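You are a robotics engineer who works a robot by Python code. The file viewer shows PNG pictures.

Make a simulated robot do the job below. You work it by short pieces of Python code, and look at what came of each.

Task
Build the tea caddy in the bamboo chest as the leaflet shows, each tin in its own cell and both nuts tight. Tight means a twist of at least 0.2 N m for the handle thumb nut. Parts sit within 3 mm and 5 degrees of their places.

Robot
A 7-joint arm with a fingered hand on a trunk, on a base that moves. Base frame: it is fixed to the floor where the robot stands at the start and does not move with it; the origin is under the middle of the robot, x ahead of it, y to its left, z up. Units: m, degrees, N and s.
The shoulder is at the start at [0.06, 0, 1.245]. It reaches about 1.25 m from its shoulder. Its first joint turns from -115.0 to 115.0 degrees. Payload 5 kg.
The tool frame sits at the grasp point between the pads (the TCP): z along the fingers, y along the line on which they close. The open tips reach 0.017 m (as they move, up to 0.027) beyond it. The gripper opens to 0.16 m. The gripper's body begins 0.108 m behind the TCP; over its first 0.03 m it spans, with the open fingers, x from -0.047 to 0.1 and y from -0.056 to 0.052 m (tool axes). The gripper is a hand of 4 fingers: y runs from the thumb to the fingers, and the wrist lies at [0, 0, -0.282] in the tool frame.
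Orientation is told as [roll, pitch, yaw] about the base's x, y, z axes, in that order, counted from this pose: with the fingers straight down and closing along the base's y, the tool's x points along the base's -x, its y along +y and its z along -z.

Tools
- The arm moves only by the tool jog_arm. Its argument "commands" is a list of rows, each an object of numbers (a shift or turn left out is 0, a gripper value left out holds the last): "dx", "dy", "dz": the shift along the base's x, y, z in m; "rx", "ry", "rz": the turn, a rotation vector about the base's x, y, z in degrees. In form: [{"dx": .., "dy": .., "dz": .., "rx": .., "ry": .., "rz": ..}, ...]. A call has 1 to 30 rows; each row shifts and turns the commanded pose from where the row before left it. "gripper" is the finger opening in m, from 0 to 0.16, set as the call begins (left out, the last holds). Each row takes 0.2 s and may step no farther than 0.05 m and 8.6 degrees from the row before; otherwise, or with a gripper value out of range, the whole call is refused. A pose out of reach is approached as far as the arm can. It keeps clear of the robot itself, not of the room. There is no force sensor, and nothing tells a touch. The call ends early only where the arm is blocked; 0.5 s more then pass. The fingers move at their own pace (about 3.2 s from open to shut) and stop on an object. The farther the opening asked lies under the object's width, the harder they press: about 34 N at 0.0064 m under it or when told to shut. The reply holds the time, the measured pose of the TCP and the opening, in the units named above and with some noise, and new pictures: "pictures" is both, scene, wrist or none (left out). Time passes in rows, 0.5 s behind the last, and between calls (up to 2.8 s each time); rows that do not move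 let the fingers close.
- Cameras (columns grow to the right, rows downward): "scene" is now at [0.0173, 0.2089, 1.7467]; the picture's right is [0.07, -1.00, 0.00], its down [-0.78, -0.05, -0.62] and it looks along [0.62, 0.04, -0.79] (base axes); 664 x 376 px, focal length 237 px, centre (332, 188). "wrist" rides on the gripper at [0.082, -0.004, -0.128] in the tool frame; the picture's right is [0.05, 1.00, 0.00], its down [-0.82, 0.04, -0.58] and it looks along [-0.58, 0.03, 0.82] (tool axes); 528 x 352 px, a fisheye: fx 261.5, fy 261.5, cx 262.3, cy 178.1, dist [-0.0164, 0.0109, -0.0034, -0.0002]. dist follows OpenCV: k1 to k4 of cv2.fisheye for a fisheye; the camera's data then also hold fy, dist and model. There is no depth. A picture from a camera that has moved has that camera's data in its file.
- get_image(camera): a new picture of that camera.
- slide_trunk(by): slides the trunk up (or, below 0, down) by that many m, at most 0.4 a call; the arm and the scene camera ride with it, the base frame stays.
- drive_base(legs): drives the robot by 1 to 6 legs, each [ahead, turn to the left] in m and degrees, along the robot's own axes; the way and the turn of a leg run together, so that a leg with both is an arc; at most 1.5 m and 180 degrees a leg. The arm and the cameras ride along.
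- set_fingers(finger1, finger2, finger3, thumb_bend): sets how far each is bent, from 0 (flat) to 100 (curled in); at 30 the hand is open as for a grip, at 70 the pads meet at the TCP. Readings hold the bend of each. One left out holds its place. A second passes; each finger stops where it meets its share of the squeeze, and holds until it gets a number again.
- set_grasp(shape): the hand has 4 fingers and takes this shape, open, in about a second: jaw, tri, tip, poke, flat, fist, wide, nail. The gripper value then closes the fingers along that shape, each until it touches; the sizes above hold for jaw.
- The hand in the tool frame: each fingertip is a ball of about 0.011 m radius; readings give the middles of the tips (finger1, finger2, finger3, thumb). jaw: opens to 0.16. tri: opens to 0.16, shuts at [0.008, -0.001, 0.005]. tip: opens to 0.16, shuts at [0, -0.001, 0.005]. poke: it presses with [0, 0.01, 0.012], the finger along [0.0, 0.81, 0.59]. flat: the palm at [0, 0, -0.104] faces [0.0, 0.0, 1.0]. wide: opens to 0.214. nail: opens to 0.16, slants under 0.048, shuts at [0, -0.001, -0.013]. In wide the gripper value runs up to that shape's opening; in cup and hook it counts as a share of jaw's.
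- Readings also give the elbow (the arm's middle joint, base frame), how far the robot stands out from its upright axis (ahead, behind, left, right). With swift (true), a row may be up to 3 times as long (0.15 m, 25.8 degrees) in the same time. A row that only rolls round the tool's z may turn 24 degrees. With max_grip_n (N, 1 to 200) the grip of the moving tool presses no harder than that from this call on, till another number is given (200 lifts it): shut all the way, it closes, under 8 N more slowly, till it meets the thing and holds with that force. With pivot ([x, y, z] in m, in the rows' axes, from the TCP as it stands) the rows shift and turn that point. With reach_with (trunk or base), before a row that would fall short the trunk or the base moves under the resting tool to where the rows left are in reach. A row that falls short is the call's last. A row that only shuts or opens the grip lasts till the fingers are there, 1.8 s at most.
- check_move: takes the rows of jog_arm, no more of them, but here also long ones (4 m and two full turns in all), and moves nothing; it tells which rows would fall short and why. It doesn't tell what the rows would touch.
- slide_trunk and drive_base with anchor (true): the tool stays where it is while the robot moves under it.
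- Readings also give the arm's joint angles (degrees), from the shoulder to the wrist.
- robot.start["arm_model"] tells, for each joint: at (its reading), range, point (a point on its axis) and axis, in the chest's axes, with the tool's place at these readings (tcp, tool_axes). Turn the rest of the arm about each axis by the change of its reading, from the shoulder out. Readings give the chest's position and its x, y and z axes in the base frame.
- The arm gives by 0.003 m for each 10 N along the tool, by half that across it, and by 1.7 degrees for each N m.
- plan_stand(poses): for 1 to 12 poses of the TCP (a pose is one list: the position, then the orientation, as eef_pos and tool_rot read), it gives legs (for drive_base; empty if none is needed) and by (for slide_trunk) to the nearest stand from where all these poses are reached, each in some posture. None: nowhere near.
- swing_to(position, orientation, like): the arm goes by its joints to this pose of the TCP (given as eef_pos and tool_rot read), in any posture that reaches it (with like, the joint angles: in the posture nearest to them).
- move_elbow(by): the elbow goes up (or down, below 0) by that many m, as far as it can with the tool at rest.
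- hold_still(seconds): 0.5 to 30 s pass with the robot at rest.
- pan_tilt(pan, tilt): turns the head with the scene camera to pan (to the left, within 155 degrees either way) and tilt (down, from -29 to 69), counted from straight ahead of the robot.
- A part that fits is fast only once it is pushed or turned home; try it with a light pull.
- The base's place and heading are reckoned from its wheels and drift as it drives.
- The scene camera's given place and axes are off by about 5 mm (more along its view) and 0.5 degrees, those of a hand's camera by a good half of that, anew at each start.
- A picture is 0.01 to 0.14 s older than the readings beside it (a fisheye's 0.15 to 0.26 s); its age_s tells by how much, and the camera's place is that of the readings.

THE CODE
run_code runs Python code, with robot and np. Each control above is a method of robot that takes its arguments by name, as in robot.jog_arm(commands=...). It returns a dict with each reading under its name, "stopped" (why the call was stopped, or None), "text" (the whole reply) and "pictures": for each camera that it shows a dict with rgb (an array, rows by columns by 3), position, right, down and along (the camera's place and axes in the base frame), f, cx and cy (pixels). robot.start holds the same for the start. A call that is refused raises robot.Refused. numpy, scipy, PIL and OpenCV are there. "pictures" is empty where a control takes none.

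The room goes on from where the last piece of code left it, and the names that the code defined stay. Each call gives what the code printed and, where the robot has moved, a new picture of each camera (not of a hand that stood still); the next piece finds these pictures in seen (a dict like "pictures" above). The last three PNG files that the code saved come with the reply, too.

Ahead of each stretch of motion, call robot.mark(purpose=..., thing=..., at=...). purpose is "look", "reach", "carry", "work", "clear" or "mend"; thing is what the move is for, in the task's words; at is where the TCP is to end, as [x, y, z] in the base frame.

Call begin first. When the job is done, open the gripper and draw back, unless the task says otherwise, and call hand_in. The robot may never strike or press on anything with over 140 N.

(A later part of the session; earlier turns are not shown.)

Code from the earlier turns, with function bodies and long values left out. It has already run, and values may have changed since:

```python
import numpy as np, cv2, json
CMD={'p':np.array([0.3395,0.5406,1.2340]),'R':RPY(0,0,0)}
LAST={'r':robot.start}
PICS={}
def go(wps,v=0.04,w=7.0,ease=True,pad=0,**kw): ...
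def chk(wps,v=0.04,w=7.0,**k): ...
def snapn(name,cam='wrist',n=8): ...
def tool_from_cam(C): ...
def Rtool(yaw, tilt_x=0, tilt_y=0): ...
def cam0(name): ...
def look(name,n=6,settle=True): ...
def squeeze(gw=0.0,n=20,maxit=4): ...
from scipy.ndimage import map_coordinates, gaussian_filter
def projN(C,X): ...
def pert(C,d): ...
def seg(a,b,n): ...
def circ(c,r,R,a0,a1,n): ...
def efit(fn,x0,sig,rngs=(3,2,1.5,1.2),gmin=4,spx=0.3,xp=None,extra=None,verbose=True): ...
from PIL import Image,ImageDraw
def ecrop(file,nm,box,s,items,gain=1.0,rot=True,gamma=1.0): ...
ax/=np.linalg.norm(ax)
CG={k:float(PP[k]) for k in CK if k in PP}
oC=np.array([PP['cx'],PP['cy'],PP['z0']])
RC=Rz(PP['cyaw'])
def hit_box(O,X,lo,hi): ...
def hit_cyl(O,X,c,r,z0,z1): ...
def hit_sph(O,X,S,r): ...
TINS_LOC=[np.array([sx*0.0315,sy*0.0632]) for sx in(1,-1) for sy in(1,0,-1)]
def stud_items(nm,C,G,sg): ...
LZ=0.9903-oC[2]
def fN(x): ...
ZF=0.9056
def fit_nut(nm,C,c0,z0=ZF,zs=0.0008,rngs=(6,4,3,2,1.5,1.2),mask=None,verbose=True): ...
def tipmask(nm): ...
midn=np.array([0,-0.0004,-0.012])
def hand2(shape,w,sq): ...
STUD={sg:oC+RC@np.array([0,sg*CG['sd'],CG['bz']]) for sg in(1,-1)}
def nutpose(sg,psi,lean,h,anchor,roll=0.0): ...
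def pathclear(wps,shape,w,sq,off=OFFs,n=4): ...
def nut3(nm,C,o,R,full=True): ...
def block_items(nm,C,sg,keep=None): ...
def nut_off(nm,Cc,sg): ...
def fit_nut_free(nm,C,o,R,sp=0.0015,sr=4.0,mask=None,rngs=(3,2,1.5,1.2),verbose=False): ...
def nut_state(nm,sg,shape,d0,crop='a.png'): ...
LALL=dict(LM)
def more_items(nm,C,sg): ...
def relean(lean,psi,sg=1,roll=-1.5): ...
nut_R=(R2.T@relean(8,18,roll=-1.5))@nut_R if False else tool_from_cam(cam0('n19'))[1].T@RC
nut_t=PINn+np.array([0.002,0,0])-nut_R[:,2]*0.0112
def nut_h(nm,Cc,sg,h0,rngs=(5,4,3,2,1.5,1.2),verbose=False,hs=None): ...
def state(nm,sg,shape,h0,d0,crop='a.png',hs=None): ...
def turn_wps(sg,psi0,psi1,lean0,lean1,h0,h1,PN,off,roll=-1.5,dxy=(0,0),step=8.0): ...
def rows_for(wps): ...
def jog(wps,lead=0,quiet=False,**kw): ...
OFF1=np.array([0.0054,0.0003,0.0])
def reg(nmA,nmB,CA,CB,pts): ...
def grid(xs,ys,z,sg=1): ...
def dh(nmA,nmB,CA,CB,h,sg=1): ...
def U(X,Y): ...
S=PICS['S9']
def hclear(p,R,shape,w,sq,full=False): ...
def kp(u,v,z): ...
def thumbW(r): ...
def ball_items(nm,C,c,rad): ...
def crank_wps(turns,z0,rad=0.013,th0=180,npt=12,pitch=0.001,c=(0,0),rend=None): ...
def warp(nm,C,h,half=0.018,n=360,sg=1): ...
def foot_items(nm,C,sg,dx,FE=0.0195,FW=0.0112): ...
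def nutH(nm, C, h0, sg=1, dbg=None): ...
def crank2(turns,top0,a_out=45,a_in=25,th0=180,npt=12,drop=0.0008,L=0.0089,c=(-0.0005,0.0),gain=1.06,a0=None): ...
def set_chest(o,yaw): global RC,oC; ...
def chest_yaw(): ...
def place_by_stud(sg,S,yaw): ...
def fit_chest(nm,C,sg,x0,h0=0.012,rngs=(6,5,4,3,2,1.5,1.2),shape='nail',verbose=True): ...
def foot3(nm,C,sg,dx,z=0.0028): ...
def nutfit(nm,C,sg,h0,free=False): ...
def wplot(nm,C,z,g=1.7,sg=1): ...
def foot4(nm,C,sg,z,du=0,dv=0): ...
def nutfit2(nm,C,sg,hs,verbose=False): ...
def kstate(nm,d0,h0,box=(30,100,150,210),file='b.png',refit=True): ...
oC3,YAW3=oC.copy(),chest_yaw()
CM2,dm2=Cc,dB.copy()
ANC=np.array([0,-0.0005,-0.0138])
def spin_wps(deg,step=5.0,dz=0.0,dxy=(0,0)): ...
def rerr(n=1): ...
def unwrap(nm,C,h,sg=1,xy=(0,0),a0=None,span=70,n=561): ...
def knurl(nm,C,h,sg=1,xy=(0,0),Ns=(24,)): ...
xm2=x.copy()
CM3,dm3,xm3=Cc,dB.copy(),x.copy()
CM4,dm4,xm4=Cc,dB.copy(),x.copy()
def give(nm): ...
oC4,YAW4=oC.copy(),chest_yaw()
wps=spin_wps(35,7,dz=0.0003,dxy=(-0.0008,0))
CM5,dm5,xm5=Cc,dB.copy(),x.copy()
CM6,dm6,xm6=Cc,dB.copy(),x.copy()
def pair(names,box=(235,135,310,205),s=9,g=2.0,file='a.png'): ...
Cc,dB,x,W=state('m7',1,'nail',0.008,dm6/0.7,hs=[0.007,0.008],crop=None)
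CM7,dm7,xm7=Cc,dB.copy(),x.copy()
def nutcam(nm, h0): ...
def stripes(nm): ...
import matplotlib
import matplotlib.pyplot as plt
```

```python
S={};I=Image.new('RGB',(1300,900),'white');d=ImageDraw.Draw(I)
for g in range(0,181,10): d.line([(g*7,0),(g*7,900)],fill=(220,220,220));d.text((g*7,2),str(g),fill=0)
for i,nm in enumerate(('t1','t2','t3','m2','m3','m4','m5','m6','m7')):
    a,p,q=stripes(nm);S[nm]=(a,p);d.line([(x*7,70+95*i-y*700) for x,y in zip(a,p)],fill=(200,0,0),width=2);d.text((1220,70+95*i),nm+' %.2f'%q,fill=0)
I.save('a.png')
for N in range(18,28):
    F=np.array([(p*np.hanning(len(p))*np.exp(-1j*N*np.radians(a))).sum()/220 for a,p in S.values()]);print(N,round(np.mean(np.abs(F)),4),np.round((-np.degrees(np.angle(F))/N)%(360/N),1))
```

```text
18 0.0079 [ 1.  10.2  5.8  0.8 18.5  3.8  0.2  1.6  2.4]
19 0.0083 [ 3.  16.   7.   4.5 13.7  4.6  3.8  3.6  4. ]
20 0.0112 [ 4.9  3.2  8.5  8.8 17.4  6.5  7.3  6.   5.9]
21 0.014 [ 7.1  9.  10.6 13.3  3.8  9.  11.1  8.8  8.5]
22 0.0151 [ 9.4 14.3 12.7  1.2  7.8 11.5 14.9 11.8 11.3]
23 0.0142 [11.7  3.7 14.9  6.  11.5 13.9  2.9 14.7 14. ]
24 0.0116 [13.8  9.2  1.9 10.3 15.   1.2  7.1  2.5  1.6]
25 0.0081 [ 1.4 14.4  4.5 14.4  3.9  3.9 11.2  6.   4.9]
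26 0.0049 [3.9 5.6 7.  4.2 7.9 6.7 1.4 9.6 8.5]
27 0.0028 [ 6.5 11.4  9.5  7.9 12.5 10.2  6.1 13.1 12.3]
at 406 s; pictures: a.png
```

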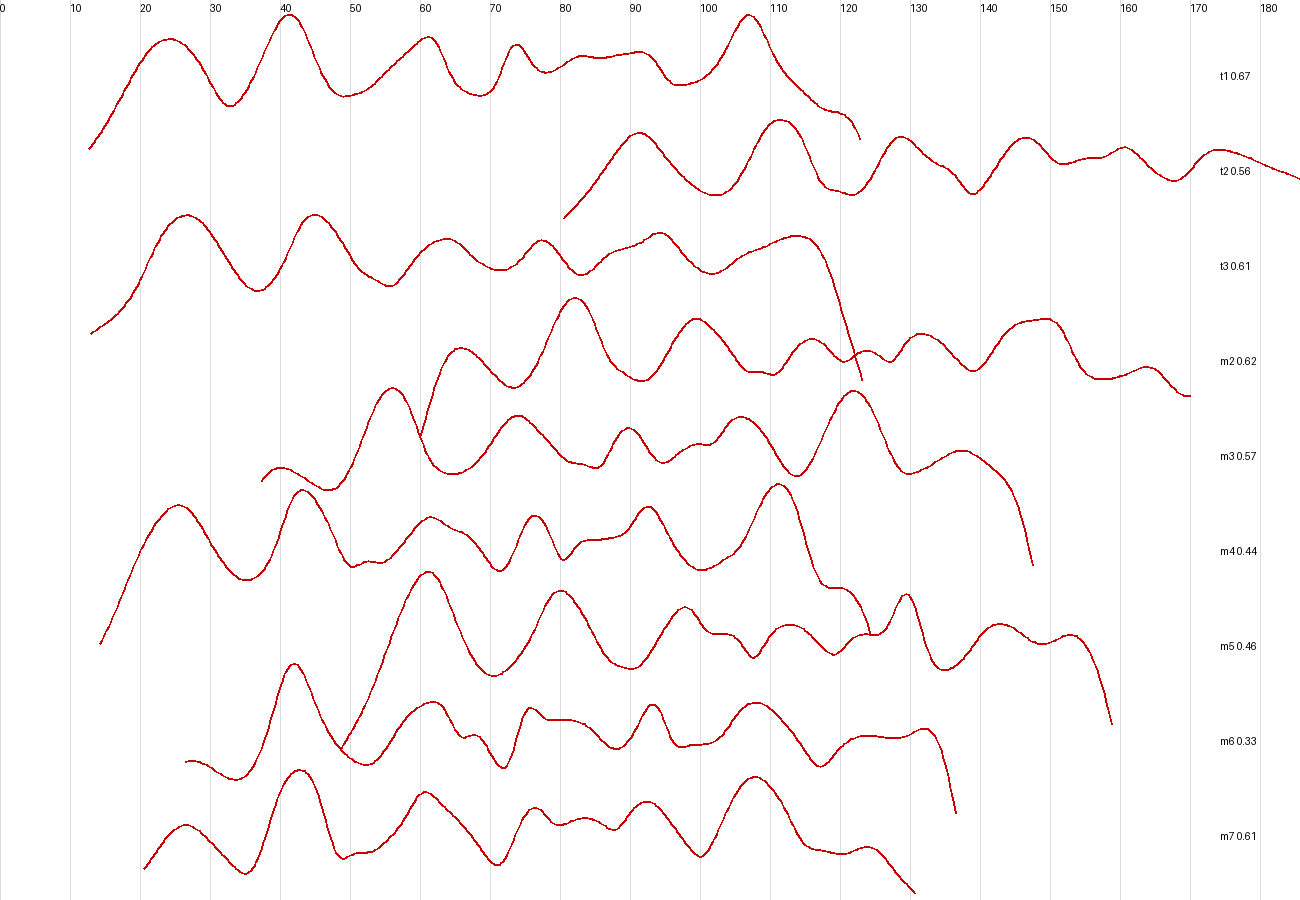

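```python
for nm in('n10','n11','n12','n18','n19','t1','t2','t3','m2','m3','m4','m5','m6','m7'):
    rd=PICS[nm]['reading'];tp=np.array(rd['fingertips']);print(nm,rd['width'],'dist',round(np.linalg.norm(tp[1]-tp[3])*1000,1),tp[1],tp[3],rd['bend'],give(nm),np.round((np.array(rd['eef_pos'])-PICS[nm]['cmd'][0])*1000,1))
pair(['t3','m4'],box=(205,125,335,215),s=6,file='a.png');pair(['m6','m7'],box=(225,135,315,185),s=9,g=3.2,file='b.png')
print(LAST['r']['text'])
```

```text
n10 0.0197 dist 44.5 [ 0.0006  0.019  -0.0115] [-0.0011 -0.0254 -0.0136] [8.0, 71.0, 17.0, 54.0] [ 0.81  0.17 -0.04] [-1.1  2.6  2.1]
n11 0.0197 dist 44.5 [ 0.0006  0.019  -0.0115] [-0.0011 -0.0254 -0.0136] [16.0, 71.0, 18.0, 54.0] [-0.12 -0.1  -0.03] [0.1 1.  0.6]
n12 0.0197 dist 44.5 [ 0.0006  0.019  -0.0115] [-0.0011 -0.0254 -0.0136] [16.0, 71.0, 18.0, 54.0] [-0.06  0.04  0.22] [0.2 2.2 0.9]
n18 0.0187 dist 42.6 [-0.0006  0.0185 -0.0113] [ 0.0003 -0.024  -0.0136] [14.0, 71.0, 15.0, 55.0] [-0.11  0.03  0.15] [-0.1  2.   0.7]
n19 0.0194 dist 43.1 [ 0.0003  0.019  -0.0121] [ 0.0005 -0.024  -0.0153] [18.0, 71.0, 18.0, 54.0] [ 0.26  0.18 -0.2 ] [1.6 2.9 1.3]
t1 0.0195 dist 42.6 [ 0.0003  0.019  -0.0121] [ 0.0004 -0.0236 -0.0137] [16.0, 71.0, 16.0, 54.0] [ 0.12  0.02 -0.04] [0.5 2.  2.4]
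t2 0.0337 dist 57.3 [ 0.      0.0272 -0.0117] [ 0.0002 -0.0301 -0.0139] [2.0, 67.0, 3.0, 51.0] [0.07 0.13 0.07] [0.1 2.8 0.9]
t3 0.0211 dist 43.4 [ 0.0002  0.0201 -0.0125] [ 0.0007 -0.0233 -0.0139] [22.0, 71.0, 20.0, 55.0] [-0.17  0.02  0.12] [-0.7  3.3  1.4]
m2 0.0204 dist 43.5 [-0.0006  0.021  -0.0126] [-0.0003 -0.0224 -0.0151] [23.0, 70.0, 15.0, 56.0] [-0.09  0.27 -0.05] [ 0.7  2.1 -0.8]
m3 0.0186 dist 41.3 [ 0.0004  0.0198 -0.0126] [ 0.0006 -0.0215 -0.0139] [27.0, 71.0, 15.0, 57.0] [-0.09  0.1  -0.07] [ 1.7  3.2 -1.4]
m4 0.018 dist 41.3 [ 0.0004  0.0198 -0.0126] [ 0.0006 -0.0215 -0.0139] [27.0, 71.0, 15.0, 57.0] [-0.16  0.13  0.65] [ 1.1  3.1 -1.3]
m5 0.02 dist 40.1 [ 0.0003  0.0195 -0.0134] [ 0.0003 -0.0206 -0.015 ] [21.0, 71.0, 25.0, 57.0] [-0.29  0.36  0.  ] [ 0.7  3.1 -1.8]
m6 0.0184 dist 40.3 [ 0.0003  0.0195 -0.0134] [-0.0002 -0.0208 -0.0137] [26.0, 71.0, 27.0, 57.0] [0.   0.11 0.1 ] [ 1.7  2.  -2.4]
m7 0.0181 dist 40.3 [ 0.0003  0.0195 -0.0134] [-0.0002 -0.0208 -0.0137] [27.0, 71.0, 27.0, 57.0] [0.06 0.35 0.52] [ 2.   2.5 -0.9]
time: 405.9
eef_pos: [0.706, 0.125, 0.9529]
tool_rot: [0.7, -22.1, -109.1]
width: 0.0181
shape: nail
bend: [27.0, 71.0, 27.0, 57.0]
fingertips: [[0.0295, 0.0933, 0.0044], [0.0003, 0.0195, -0.0134], [-0.0294, 0.0934, 0.0047], [-0.0002, -0.0208, -0.0137]]
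joint angles: [-5.0, 48.9, 19.1, 94.9, -38.0, 58.8, 64.6]
elbow: [0.4598, 0.0484, 1.5401]
trunk travel left (down, up): [-0.6, 0.39]
robot x, y, heading: [0.0024, -0.0001, -0.3]
stands out: [0.819, 0.31, 0.35, 0.35]
chest position: [0.0002, -0.0002, 1.2441]
chest axes: [[1.0, 0.0, -0.0005], [0.0, 1.0, -0.0002], [0.0005, 0.0002, 1.0]]
head pan, tilt: [3.8, 51.9]
at 406 s; pictures: a.png, b.png
```

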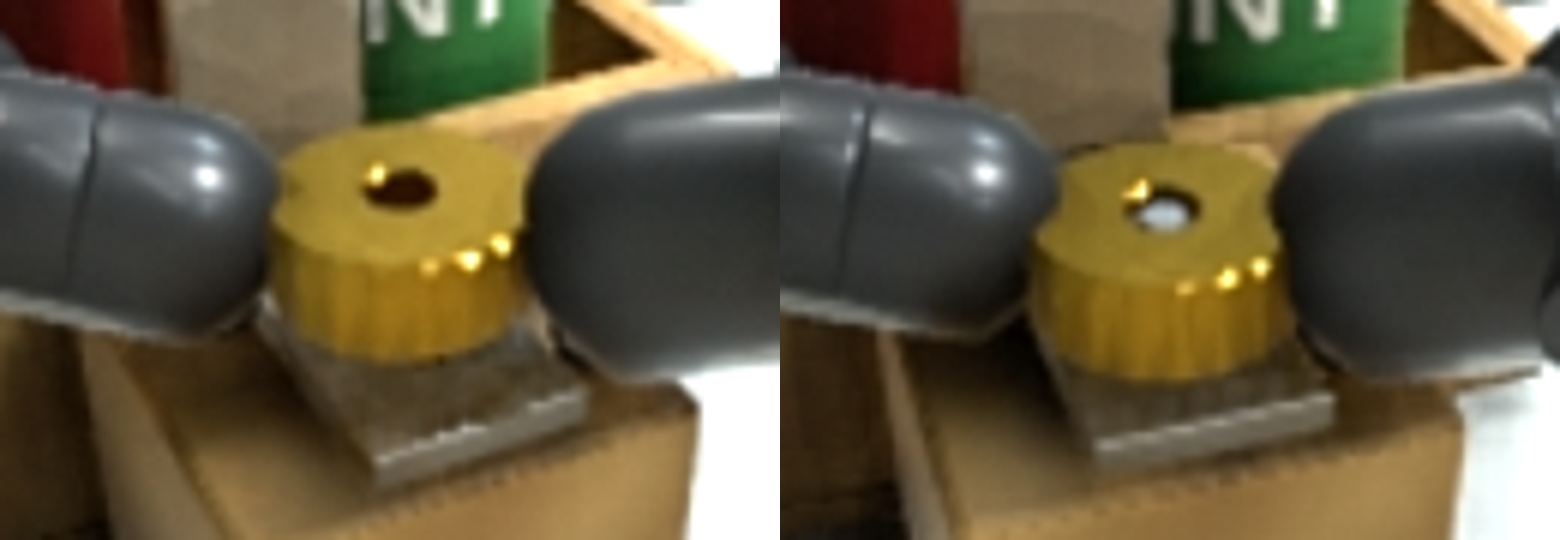

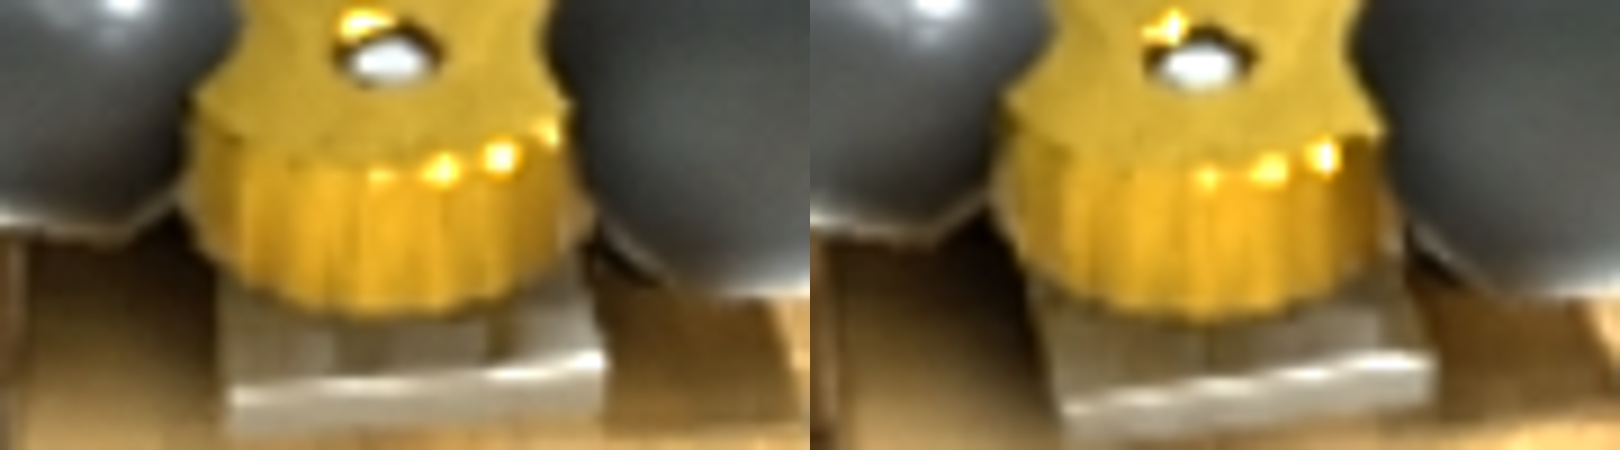

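```python
HUB=0.0042;ZN=ZF+HUB;OFFT=np.array([0.004,0.001,0]);N1=np.array([0.5978,0.2893])
Rp=Rtool(3,-1,12)
def pickpose(hp,xy=N1,R=Rp,off=OFFT): return np.r_[xy,ZF+hp]-R@midn-off
w1=(CMD['p']+np.array([0,0.008,0.028]),CMD['R'])
w2=(np.array([0.68,0.19,1.015]),Rtool(-80,-1,-14));w3=(np.array([0.618,0.268,0.985]),Rtool(-22,-1,6));w4=(pickpose(0.042),Rp)
wps=[w1,w2,w3,w4];print(pathclear(wps,'nail',0.036,False,off=OFF1));chk(wps)
```

```text
[('foot', 14), ('upright', 40), ('counter', 84), ('counter', 33)]
10 every row is in reach
fingertips at the last pose, as now bent (base frame): [[0.558, 0.384, 0.939], [0.594, 0.312, 0.948], [0.616, 0.387, 0.925], [0.596, 0.272, 0.949]]
at 406 s; pictures: scene, wrist
```

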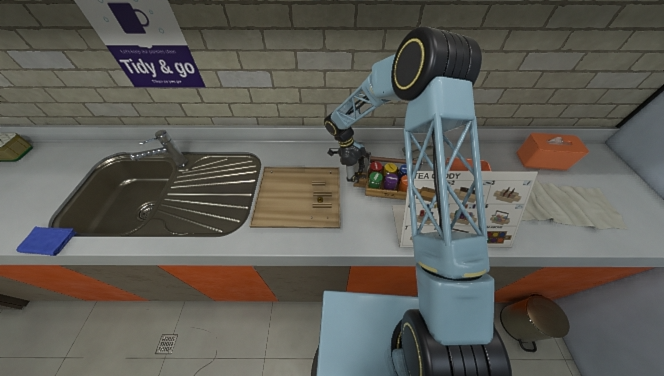

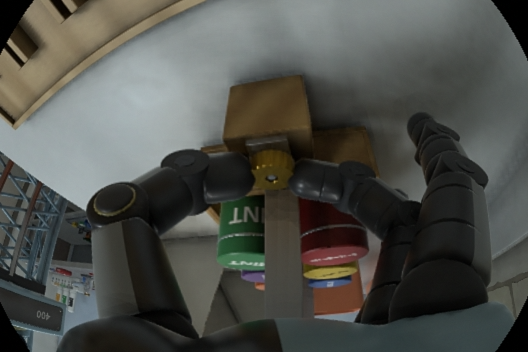

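```python
Rp=Rtool(3,-2,10)
for psi in(32,25,18):
    for lean in(8,10,14):
        print(psi,lean,[hclear(*nutpose(-1,psi,lean,h,midn,-2),'nail',0.02,True)[:2] for h in(0.034,0.021)])
w4=(pickpose(0.040,R=Rp),Rp)
robot.mark(purpose='clear',thing='first brass thumb nut',at=w1[0].round(4).tolist())
rows=[dict(dx=0.0)]*2;robot.jog_arm(commands=rows+rows_for([(CMD['p']+np.array([0,0.002,0.008]),CMD['R']),w1]),gripper=0.036,max_grip_n=5);CMD['p']=w1[0].copy()
robot.mark(purpose='reach',thing='second brass thumb nut',at=w4[0].round(4).tolist())
r=go([w2,w3,w4],v=0.025,w=7.5)
look('p1');print(LAST['r']['fingertips'])
C=cam0('p1');x,it=fit_nut('p1',C,N1,z0=ZN,mask=tipmask('p1'));print(x)
pt,Rt=tool_from_cam(C);tp=np.array(PICS['p1']['reading']['fingertips']);print(pt-CMD['p'],pt+tp@Rt.T)
ecrop('a.png','p1',(130,30,400,230),4,it,gain=1.5)
```

```text
32 8 [[('upright', -2), ('tins', 2)], [('upright', -6), ('bar', -3)]]
32 10 [[('upright', 1), ('tins', 2)], [('upright', -2), ('tins', -1)]]
32 14 [[('tins', 2), ('upright', 7)], [('tins', 1), ('upright', 5)]]
25 8 [[('upright', 1), ('bar', 7)], [('upright', -3), ('bar', -2)]]
25 10 [[('upright', 4), ('bar', 10)], [('upright', 1), ('bar', 2)]]
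25 14 [[('upright', 11), ('tins', 12)], [('upright', 8), ('foot', 8)]]
18 8 [[('upright', 4), ('bar', 10)], [('upright', -2), ('bar', 0)]]
18 10 [[('upright', 8), ('bar', 13)], [('upright', 2), ('bar', 4)]]
18 14 [[('upright', 14), ('bar', 18)], [('foot', 8), ('block', 8)]]
t 411.9 pos [0.5922, 0.2929, 0.9334] rot [1.8, 9.9, 2.9] w 0.0366 | err mm [ 0.5  3.9 -0.4] | q [11.4, 57.4, 52.2, 105.9, -47.9, 52.3, -28.6] | stopped None
[[0.0296, 0.1258, -0.0149], [0.0005, 0.0288, -0.0122], [-0.0301, 0.1242, -0.0154], [0.0, -0.0307, -0.0143]]
p1/far 18/18 0.08~0.39 | p1/near 10/12 -0.23~0.48 | p1/hole 12/12 0.00~0.20
[0.5966 0.289  0.9107]
[ 0.0051  0.0017 -0.0012] [[0.5645 0.4144 0.9567]
 [0.5971 0.3191 0.9457]
 [0.6234 0.4158 0.9469]
 [0.6006 0.2597 0.9456]]
at 412 s; pictures: scene, wrist, a.png
```

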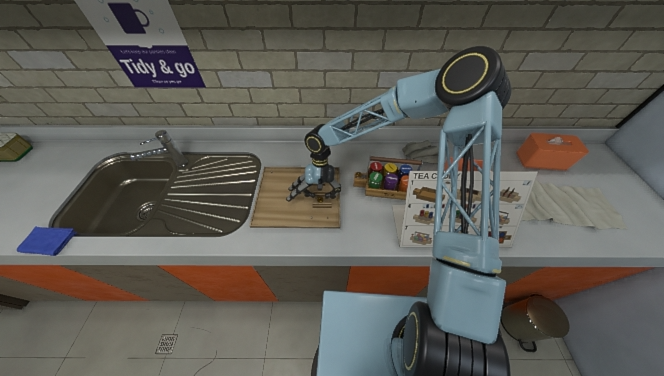

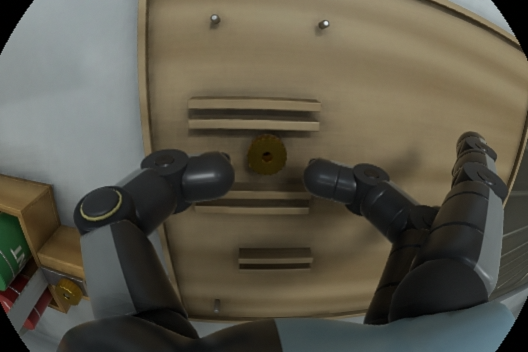

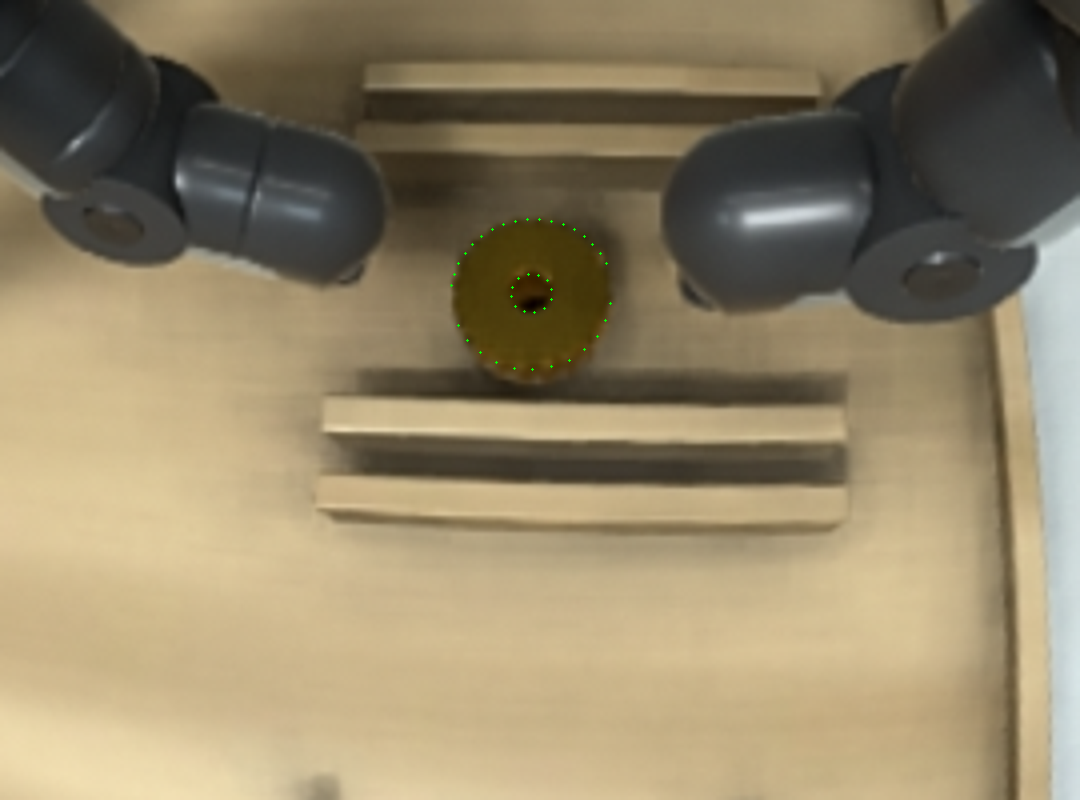

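```python
for nm in('n8','n9','n10','p1'):
    C=cam0(nm);pt,Rt=tool_from_cam(C);tp=np.array(PICS[nm]['reading']['fingertips']);print(nm,np.round((pt+tp@Rt.T)[:,2],4),np.round(pt-PICS[nm]['cmd'][0],4),give(nm),np.round((np.array(PICS[nm]['reading']['eef_pos'])-PICS[nm]['cmd'][0])*1000,1))
print(nut_t,nut_R,midn)
```

```text
n8 [0.9229 0.9222 0.9309 0.9226] [ 0.0049  0.0009 -0.0006] [-0.22 -0.07  0.04] [-0.4  2.7  1.2]
n9 [0.9184 0.918  0.9264 0.9197] [ 0.0033  0.0016 -0.0003] [-0.39 -0.11  0.12] [-0.5  1.7  1.4]
n10 [0.9157 0.9184 0.9161 0.9192] [0.0035 0.0028 0.0008] [ 0.81  0.17 -0.04] [-1.1  2.6  2.1]
p1 [0.9567 0.9457 0.9469 0.9456] [ 0.0051  0.0017 -0.0012] [-0.11 -0.12 -0.13] [ 0.6  3.9 -0. ]
[ 0.005  -0.0028 -0.0017] [[-0.296   0.9158 -0.2715]
 [ 0.949   0.3142  0.0254]
 [ 0.1086 -0.2502 -0.9621]] [ 0.     -0.0004 -0.012 ]
at 412 s; pictures: none, as the robot has not moved
```

```python
Rq=Rtool(3,-2.3,14);c=CMD['p']+CMD['R']@np.array([0,-0.001,-0.0133])+np.array([-0.0017,-0.0008,-0.0267]);pq=c-Rq@np.array([0,-0.001,-0.0133])
robot.mark(purpose='reach',thing='second brass thumb nut',at=pq.round(4).tolist())
r=go([(pq+[0,0,0.012],Rq),(pq,Rq)],v=0.007,w=3)
look('p2');print(LAST['r']['fingertips'],give('p2'))
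C=cam0('p2');x,it=fit_nut('p2',C,N1,z0=ZN+0.0005,mask=tipmask('p2'));print(x)
pt,Rt=tool_from_cam(C);tp=np.array(PICS['p2']['reading']['fingertips']);print(pt-CMD['p'],pt+tp@Rt.T)
ecrop('a.png','p2',(150,90,380,260),5,it,gain=1.7)
```

```text
t 413.8 pos [0.5904, 0.2915, 0.9078] rot [2.0, 14.0, 2.9] w 0.0371 | err mm [1.3 3.3 0.5] | q [11.4, 61.7, 52.2, 103.0, -47.1, 55.0, -30.6] | stopped None
[[0.0296, 0.1258, -0.0149], [0.0005, 0.0288, -0.0122], [-0.0301, 0.1242, -0.0154], [-0.0004, -0.0294, -0.0143]] [-0.28 -0.12 -0.01]
p2/far 18/18 0.10~0.37 | p2/near 9/12 -0.45~0.64 | p2/hole 12/12 -0.21~0.44
[0.5967 0.2889 0.9101]
[0.0053 0.0015 0.0008] [[0.5638 0.4135 0.9342]
 [0.5955 0.3182 0.9211]
 [0.6218 0.4149 0.9204]
 [0.5995 0.2601 0.9209]]
at 414 s; pictures: scene, wrist, a.png
```

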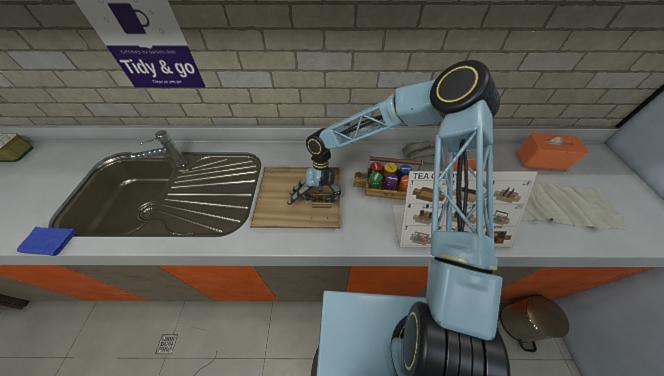

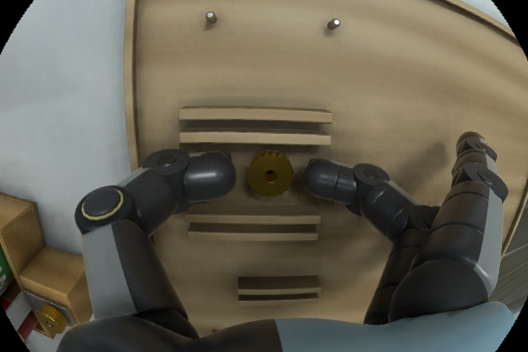

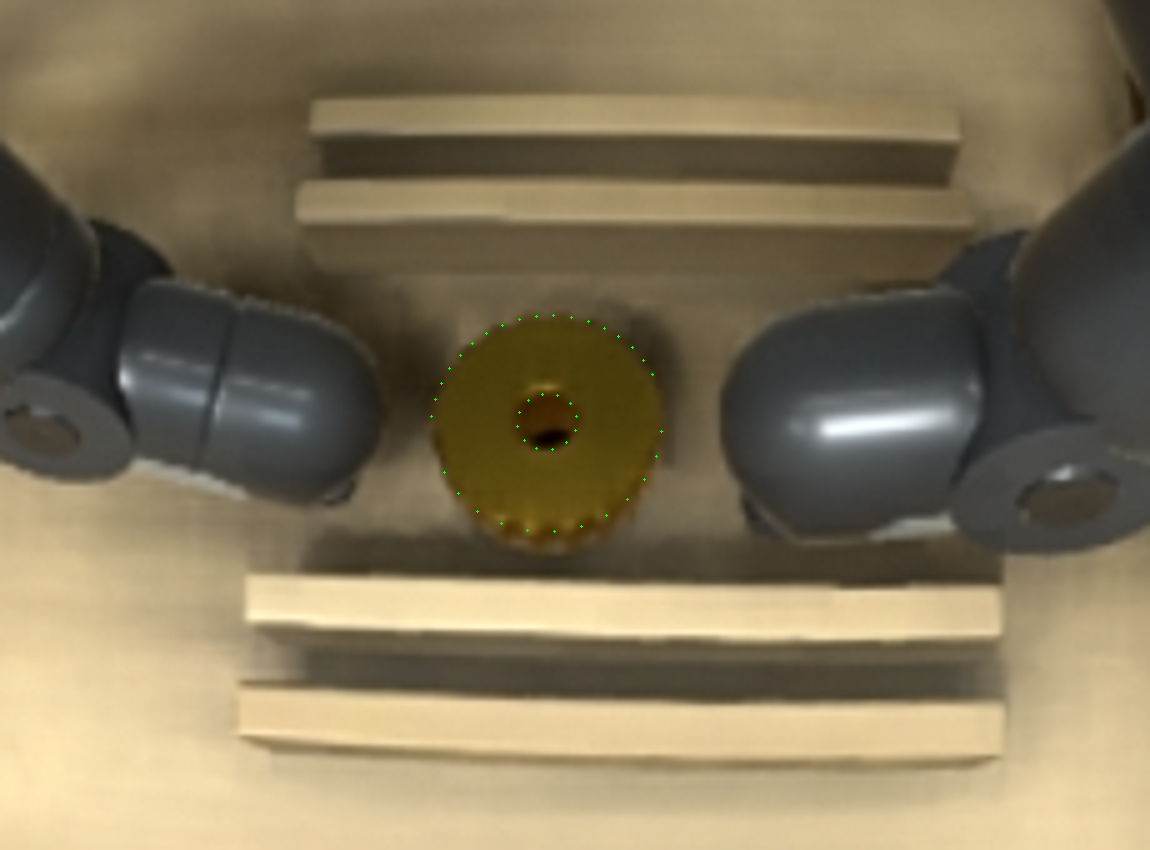

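```python
r=jog([(CMD['p']+np.array([-0.0008,-0.0003,-0.0028]),Rq)])
r=squeeze(0.0,5);snapn('p3',n=4);print(give('p3'))
C=cam0('p3');pt,Rt=tool_from_cam(C);tp=np.array(PICS['p3']['reading']['fingertips']);print(pt+tp@Rt.T)
x,it=fit_nut('p3',C,N1,z0=ZN+0.0005,mask=tipmask('p3'));print(x)
ecrop('a.png','p3',(190,120,350,230),7,it,gain=1.7)
```

```text
t 414.9 pos [0.5901, 0.2901, 0.9075] rot [1.8, 13.9, 2.8] w 0.0367 | err mm [1.8 2.2 3. ] | q [11.2, 61.6, 52.0, 103.1, -47.2, 54.9, -30.3] | stopped None
t 417.1 pos [0.5895, 0.2923, 0.9074] rot [2.8, 13.6, 3.1] w 0.0202 | err mm [1.2 4.4 2.9] | q [11.7, 61.7, 52.3, 103.5, -47.2, 54.1, -30.7] | stopped None
[[0.0307, 0.1011, 0.0009], [0.0004, 0.0181, -0.0126], [-0.0302, 0.1192, -0.0107], [0.0003, -0.0255, -0.0147]]
[ 0.47 -0.44  0.06]
[[0.5602 0.3895 0.9169]
 [0.5965 0.3078 0.9189]
 [0.6212 0.4105 0.9149]
 [0.599  0.2643 0.9188]]
p3/far 13/13 0.10~0.42 | p3/near 9/9 -0.36~0.91 | p3/hole 11/12 0.16~0.47
[0.5972 0.2862 0.9102]
at 417 s; pictures: scene, wrist, a.png
```

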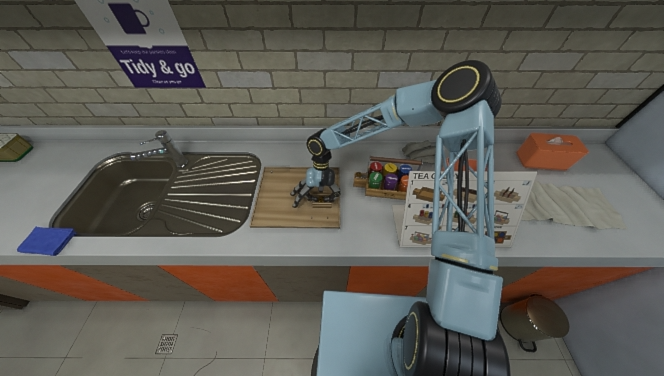

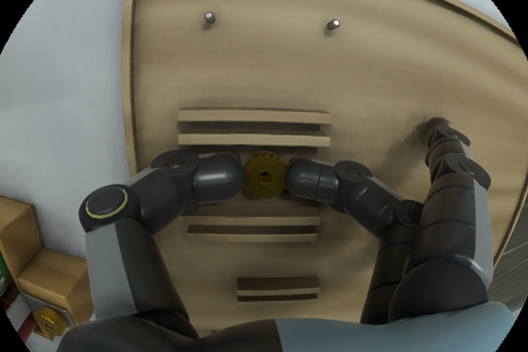

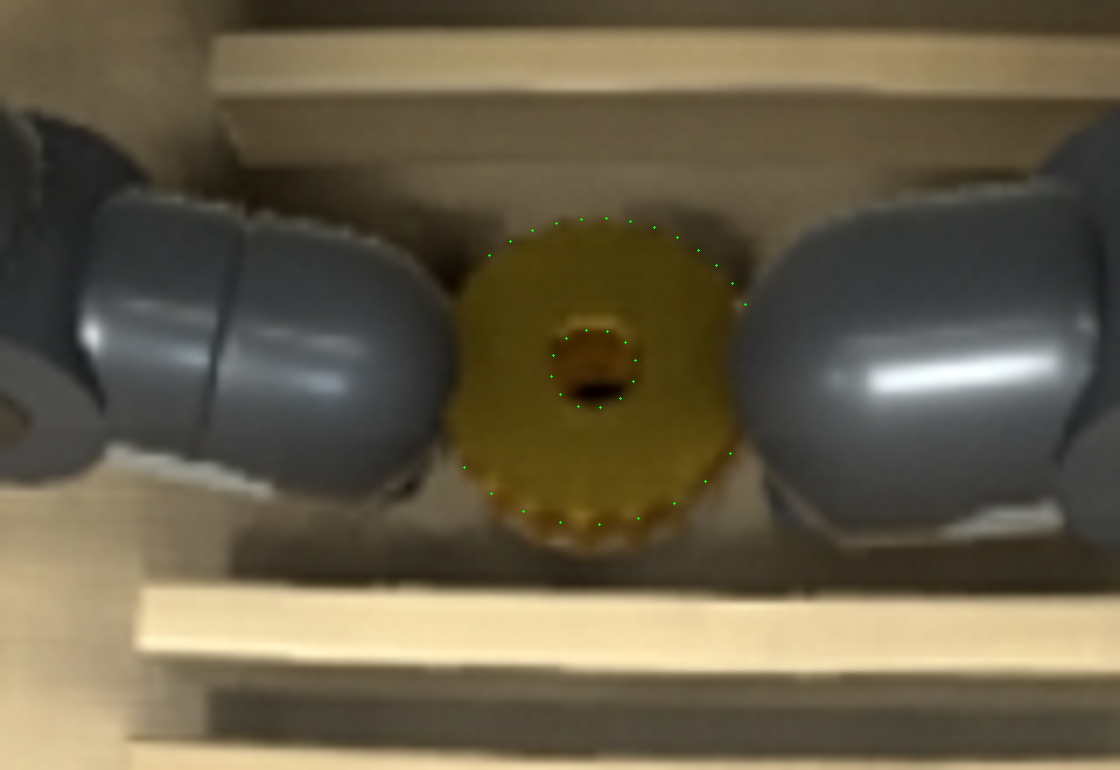

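```python
ph,Rh=nutpose(-1,24,14,0.036,midn,-2.3)
robot.mark(purpose='carry',thing='second brass thumb nut',at=(ph-OFF1).round(4).tolist())
p0=CMD['p'].copy();r=jog([(p0+[0,0,dz],Rq) for dz in(0.005,0.011,0.019,0.027,0.035)])
look('p4');print(LAST['r']['fingertips'],give('p4'))
C=cam0('p4');pt,Rt=tool_from_cam(C)
C3=cam0('p3');pt3,Rt3=tool_from_cam(C3);nut_t=Rt3.T@(np.r_[x[:2],x[2]]-pt3);nut_R=Rt3.T@np.eye(3);print(nut_t)
o2,R2,xx,itn=fit_nut_free('p4',C,pt+Rt@nut_t,Rt@nut_R);print(xx,Rt.T@(o2-pt),R2[:,2])
ecrop('a.png','p4',(190,120,350,230),7,itn,gain=1.7)
```

```text
t 419.0 pos [0.5892, 0.2915, 0.94] rot [2.1, 13.9, 3.0] w 0.019 | err mm [0.9 3.6 0.5] | q [12.4, 59.1, 53.8, 103.7, -44.8, 56.6, -31.4] | stopped None
[[0.0306, 0.1096, -0.0044], [0.0004, 0.0181, -0.0126], [-0.0303, 0.11, -0.0037], [-0.0004, -0.0246, -0.0144]] [-0.19 -0.02  0.01]
[-0.0011 -0.0039 -0.0051]
[-0.0001  0.0001 -0.0001  0.3816 -0.2434  0.    ] [-0.0011 -0.0037 -0.005 ] [0.0031 0.0048 1.    ]
at 420 s; pictures: scene, wrist, a.png
```

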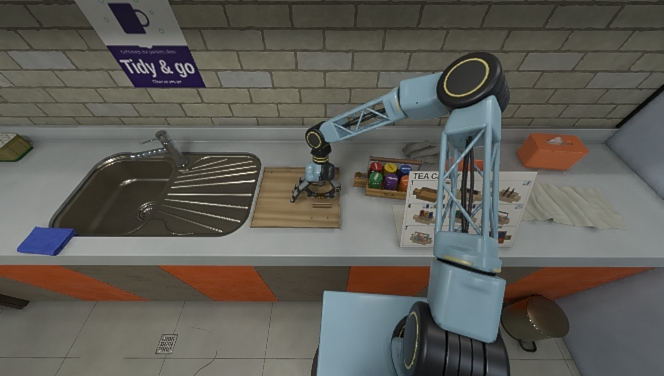

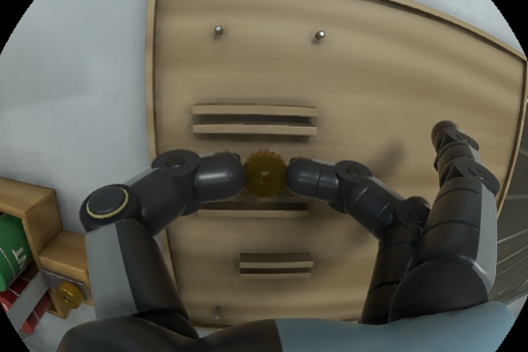

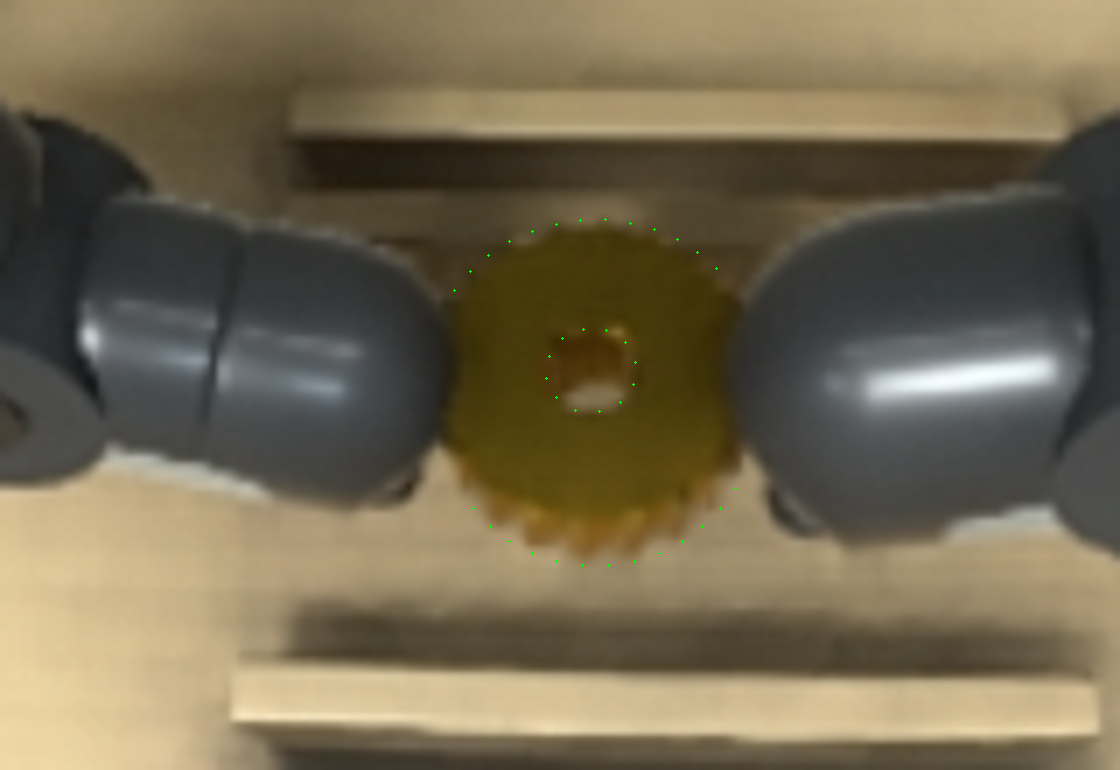

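```python
nut_t=Rt.T@(o2-pt);nut_R=Rt.T@R2
PS=24
def npose(h,psi=PS,lean=14,dxy=(0,0),off=OFF1):
    p,R=nutpose(-1,psi,lean,h,nut_t,-2.3);return (p-off+RC@np.r_[dxy,0],R)
wps=[(np.array([0.625,0.245,1.03]),Rtool(-10,-2.3,14)),(np.array([0.665,0.16,1.115]),Rtool(-30,-2.3,14)),(np.array([0.685,0.05,1.125]),Rtool(-48,-2.3,14)),(np.array([0.69,-0.10,1.122]),Rtool(-66,-2.3,14)),npose(0.145,dxy=(0,-0.015)),npose(0.075,dxy=(0,-0.01)),npose(0.034)]
print(pathclear(wps,'nail',0.02,True,off=OFF1,n=8));chk(wps)
for w in wps[-3:]: print(hclear(w[0]+OFF1,w[1],'nail',0.02,True,True))
```

```text
[('counter', 36), ('upright', 64), ('upright', 48), ('upright', 47), ('upright', 32), ('upright', 27), ('upright', 15)]
10 every row is in reach
fingertips at the last pose, as now bent (base frame): [[0.785, -0.08, 0.991], [0.709, -0.139, 0.988], [0.805, -0.135, 0.977], [0.668, -0.153, 0.988]]
{'upright': 38, 'bar': 41, 'foot': 137, 'block': 140, 'chest': 137, 'tins': 101, 'leaf': 50, 'counter': 172, 'tub': 97}
{'upright': 27, 'bar': 37, 'foot': 67, 'block': 70, 'chest': 73, 'tins': 37, 'leaf': 68, 'counter': 102, 'tub': 61}
{'upright': 15, 'bar': 21, 'foot': 26, 'block': 29, 'chest': 33, 'tins': 16, 'leaf': 74, 'counter': 61, 'tub': 55}
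at 420 s; pictures: scene, wrist
```

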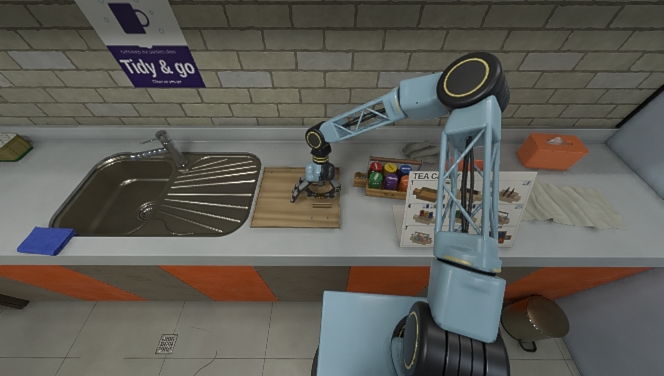

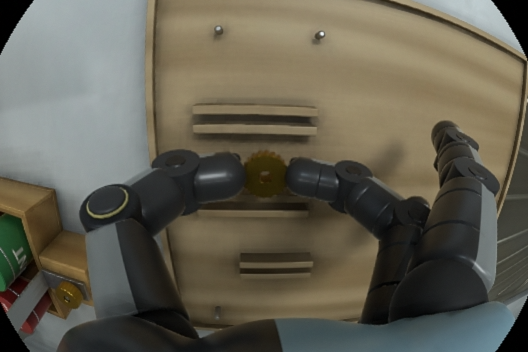

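```python
wps[-2]=npose(0.09,dxy=(0,-0.01));wps[-1]=npose(0.052,dxy=(0,-0.002))
r=go(wps,v=0.028,w=6)
look('p5');print(LAST['r']['fingertips'],give('p5'))
C=pert(cam0('p5'),np.array([0.001,0,0,0,0,0]))
it=block_items('p5',C,-1)+stud_items('p5',C,CG,-1)+more_items('p5',C,-1)
ecrop('a.png','p5',(130,60,400,330),4,it,gain=1.6)
```

```text
t 425.0 pos [0.6908, -0.1445, 0.9943] rot [2.2, 14.1, -70.8] w 0.0173 | err mm [ 1.1  1.9 -0.4] | q [50.4, 50.1, 45.7, 101.0, -27.4, 49.5, -14.4] | stopped None
[[0.0301, 0.1099, -0.0026], [-0.0004, 0.0181, -0.0119], [-0.0293, 0.108, -0.0027], [-0.0003, -0.0253, -0.014]] [ 0.01  0.04 -0.01]
at 426 s; pictures: scene, wrist, a.png
```

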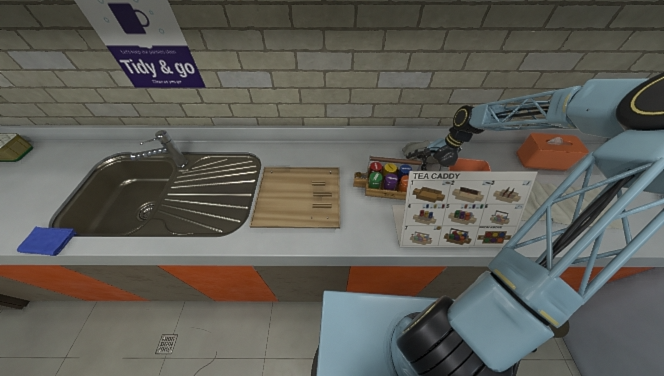

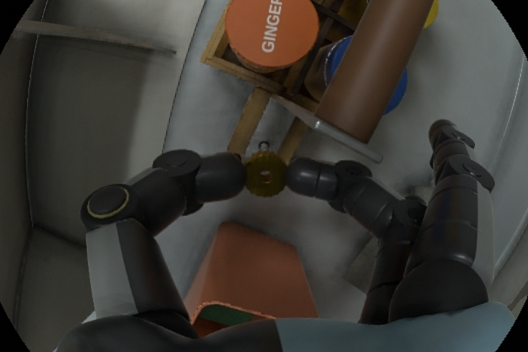

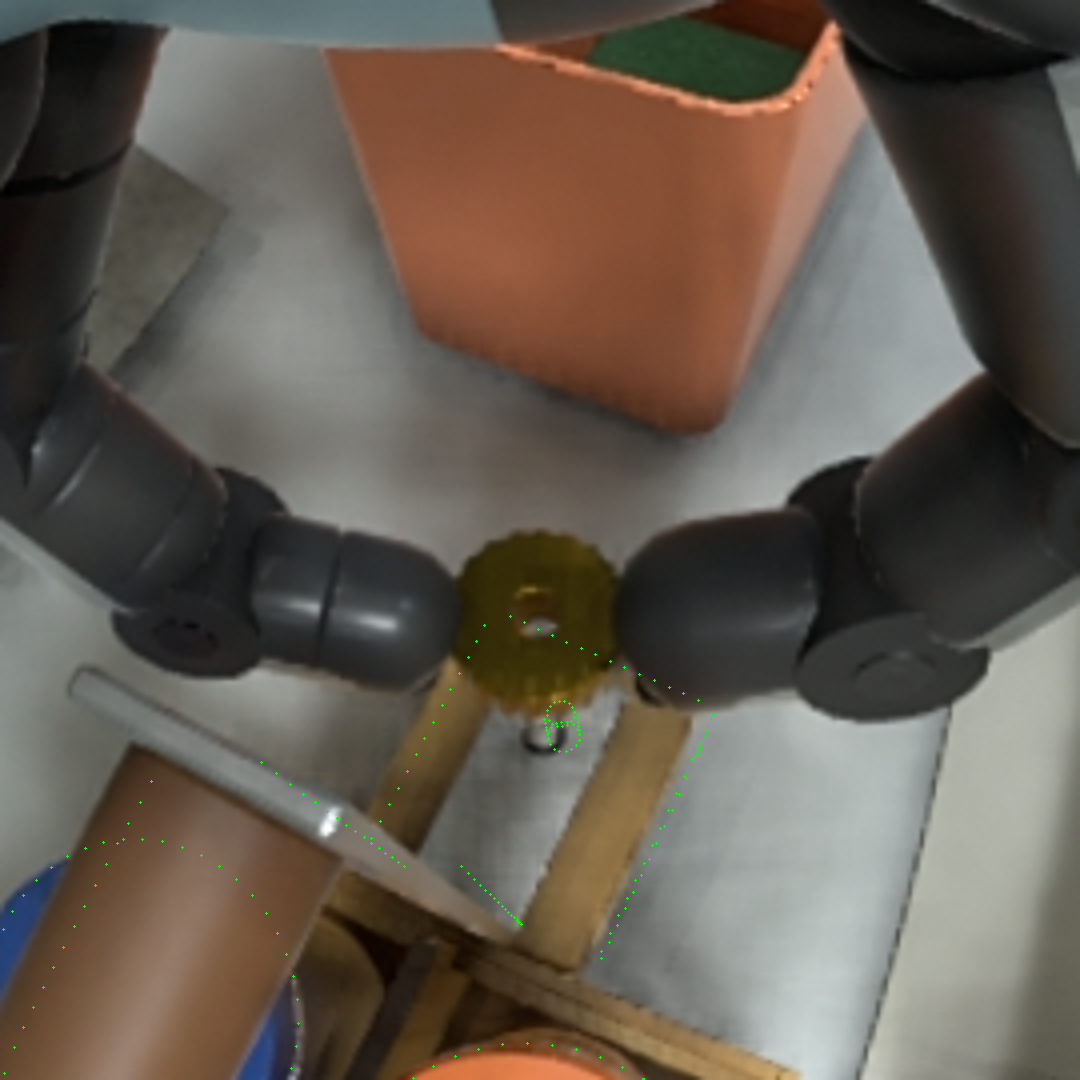

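```python
def occl_keep(nm,C,items,nutc=None,nutr=0.0145,shape='nail',wide=False):
    pt,Rt=tool_from_cam(C);tips=np.array(PICS[nm]['reading']['fingertips'])
    if wide:
        S=np.array([tips[3]+np.array([0,0.6,-0.8])*t for t in np.linspace(0,0.1,15)]);r=np.r_[0.0135,np.full(14,0.019)]
    else:
        w=tips[1,1]-tips[3,1]-0.024;S,r=hand2(shape,w,False);S=S+[0,(tips[1,1]+tips[3,1])/2+0.0015,0];k=S[:,2]>-0.1;S=S[k];r=r[k]+0.001
    S=(pt+S@Rt.T-oC)@RC
    if nutc is not None: S=np.vstack([S,RC.T@(nutc-oC)]);r=np.r_[r,nutr]
    cp=RC.T@(C['position']-oC);out=[]
    for _,_,Xw,T,k in items:
        X=(Xw-oC)@RC;h=hit_sph(cp,X,S,r)
        h|=hit_box(cp,X,(-0.0125,-0.1045,0.052),(0.0125,-0.0995,0.176))|hit_box(cp,X,(-0.0105,-0.1,0.153),(0.0105,0.1,0.175))
        if not k.startswith('L'):
            for c in TINS_LOC: h|=hit_cyl(cp,X,c,0.028,0.046,0.0895)
        uv=projN(C,Xw);h|=(uv[:,1]>312)|(uv[:,1]<3)|(np.hypot(uv[:,0]-262,uv[:,1]-178)>285);out.append(~h)
    return out
def ritems(nm,C,stud=True):
    G=CG;a,b,bl,bw,bz,H,sd=[G[k] for k in('a','b','bl','bw','bz','H','sd')];E={}
    for sx,k in((1,'+'),(-1,'-')):
        E['t'+k]=seg((sx*bw,-a-0.003,bz),(sx*bw,-bl+0.002,bz),22)
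        E['w'+k]=seg((sx*(bw+0.004),-a,H),(sx*(b-0.002),-a,H),14)
        E['r'+k]=seg((sx*b,-0.04,H),(sx*b,-a+0.003,H),12)
        E['f'+k]=seg((sx*0.011,-0.107,bz+0.004),(sx*0.011,-0.151,bz+0.004),18)
    E['te']=seg((-bw+0.002,-bl,bz),(bw-0.002,-bl,bz),14)
    if stud: E['hole']=circ((0,-sd,bz+0.0047),0.0037,np.eye(3),0,360,16)
    x,y,r=LALL['orange'];E['Lo']=circ((x,y,LZ),r,np.eye(3),0,360,24)
    return [(nm,C,oC+X@RC.T,T@RC.T,k) for k,(X,T) in E.items()]
def fit_right(nm,x0=(0,0,0),nutc=None,stud=True,wide=False,rngs=(5,4,3,2,1.5,1.2),drop=('Lo',),sz=0.001,C0=None,verbose=True):
    C=cam0(nm) if C0 is None else C0;S0=STUD[-1].copy();y0=chest_yaw()
    def put(x): place_by_stud(-1,S0+np.r_[x[0],x[1],0],y0+x[2])
    put(x0);its=ritems(nm,C,stud);kp_=occl_keep(nm,C,its,nutc,wide=wide)
    def f(x):
        put(x[:3]);C2=pert(C,np.r_[0,0,x[3],0,0,0])
        return [(a,b,X[k],T[k],l) for (a,b,X,T,l),k in zip(ritems(nm,C2,stud),kp_) if k.sum()>=2 and l not in drop]
    x,sd,M=efit(f,np.r_[x0,0],[0.005,0.005,1.5,sz],rngs=rngs,verbose=verbose)
    it=f(x);print('shift',np.round(x*[1e3,1e3,1,1e3],2),'sd',np.round(sd*[1e3,1e3,1,1e3],2),'stud',np.round(STUD[-1],4),'yaw',round(chest_yaw(),2));return it,it[0][1]
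set_chest(oC4,YAW4)
C=cam0('p5');pt,Rt=tool_from_cam(C);o2,R2,xx,itn=fit_nut_free('p5',C,pt+Rt@nut_t,Rt@nut_R);print(np.round(xx,4),R2[:,2])
it,Cc=fit_right('p5',(0.0035,0.001,0.5),nutc=o2+[0,0,0.005])
print('nut-stud',np.round((o2+Cc['position']-C['position']-STUD[-1])@RC*1000,2),'cam',np.round((Cc['position']-STUD[-1])@RC*1000,1))
ecrop('a.png','p5',(190,30,330,210),6,it+itn+stud_items('p5',Cc,CG,-1)+more_items('p5',Cc,-1),gain=1.8)
```

```text
[ 0.0005  0.0002 -0.     -7.9493  8.9053 -0.    ] [0.1574 0.1347 0.9783]
p5/t+ 10/10 0.46~0.39 | p5/f+ 11/11 -0.23~0.14 | p5/t- 21/21 -0.37~0.34 | p5/w- 14/14 0.16~0.49 | p5/r- 8/9 0.17~0.25 | p5/f- 17/17 0.57~0.31 | p5/hole 9/9 -0.11~0.86
shift [ 1.61  0.14  0.26 -0.28] sd [0.06 0.09 0.09 0.25] stud [ 0.6939 -0.1474  0.9472] yaw -4.34
nut-stud [-1.43 -2.54 50.13] cam [-28.5  40.2 188.2]
at 426 s; pictures: a.png
```

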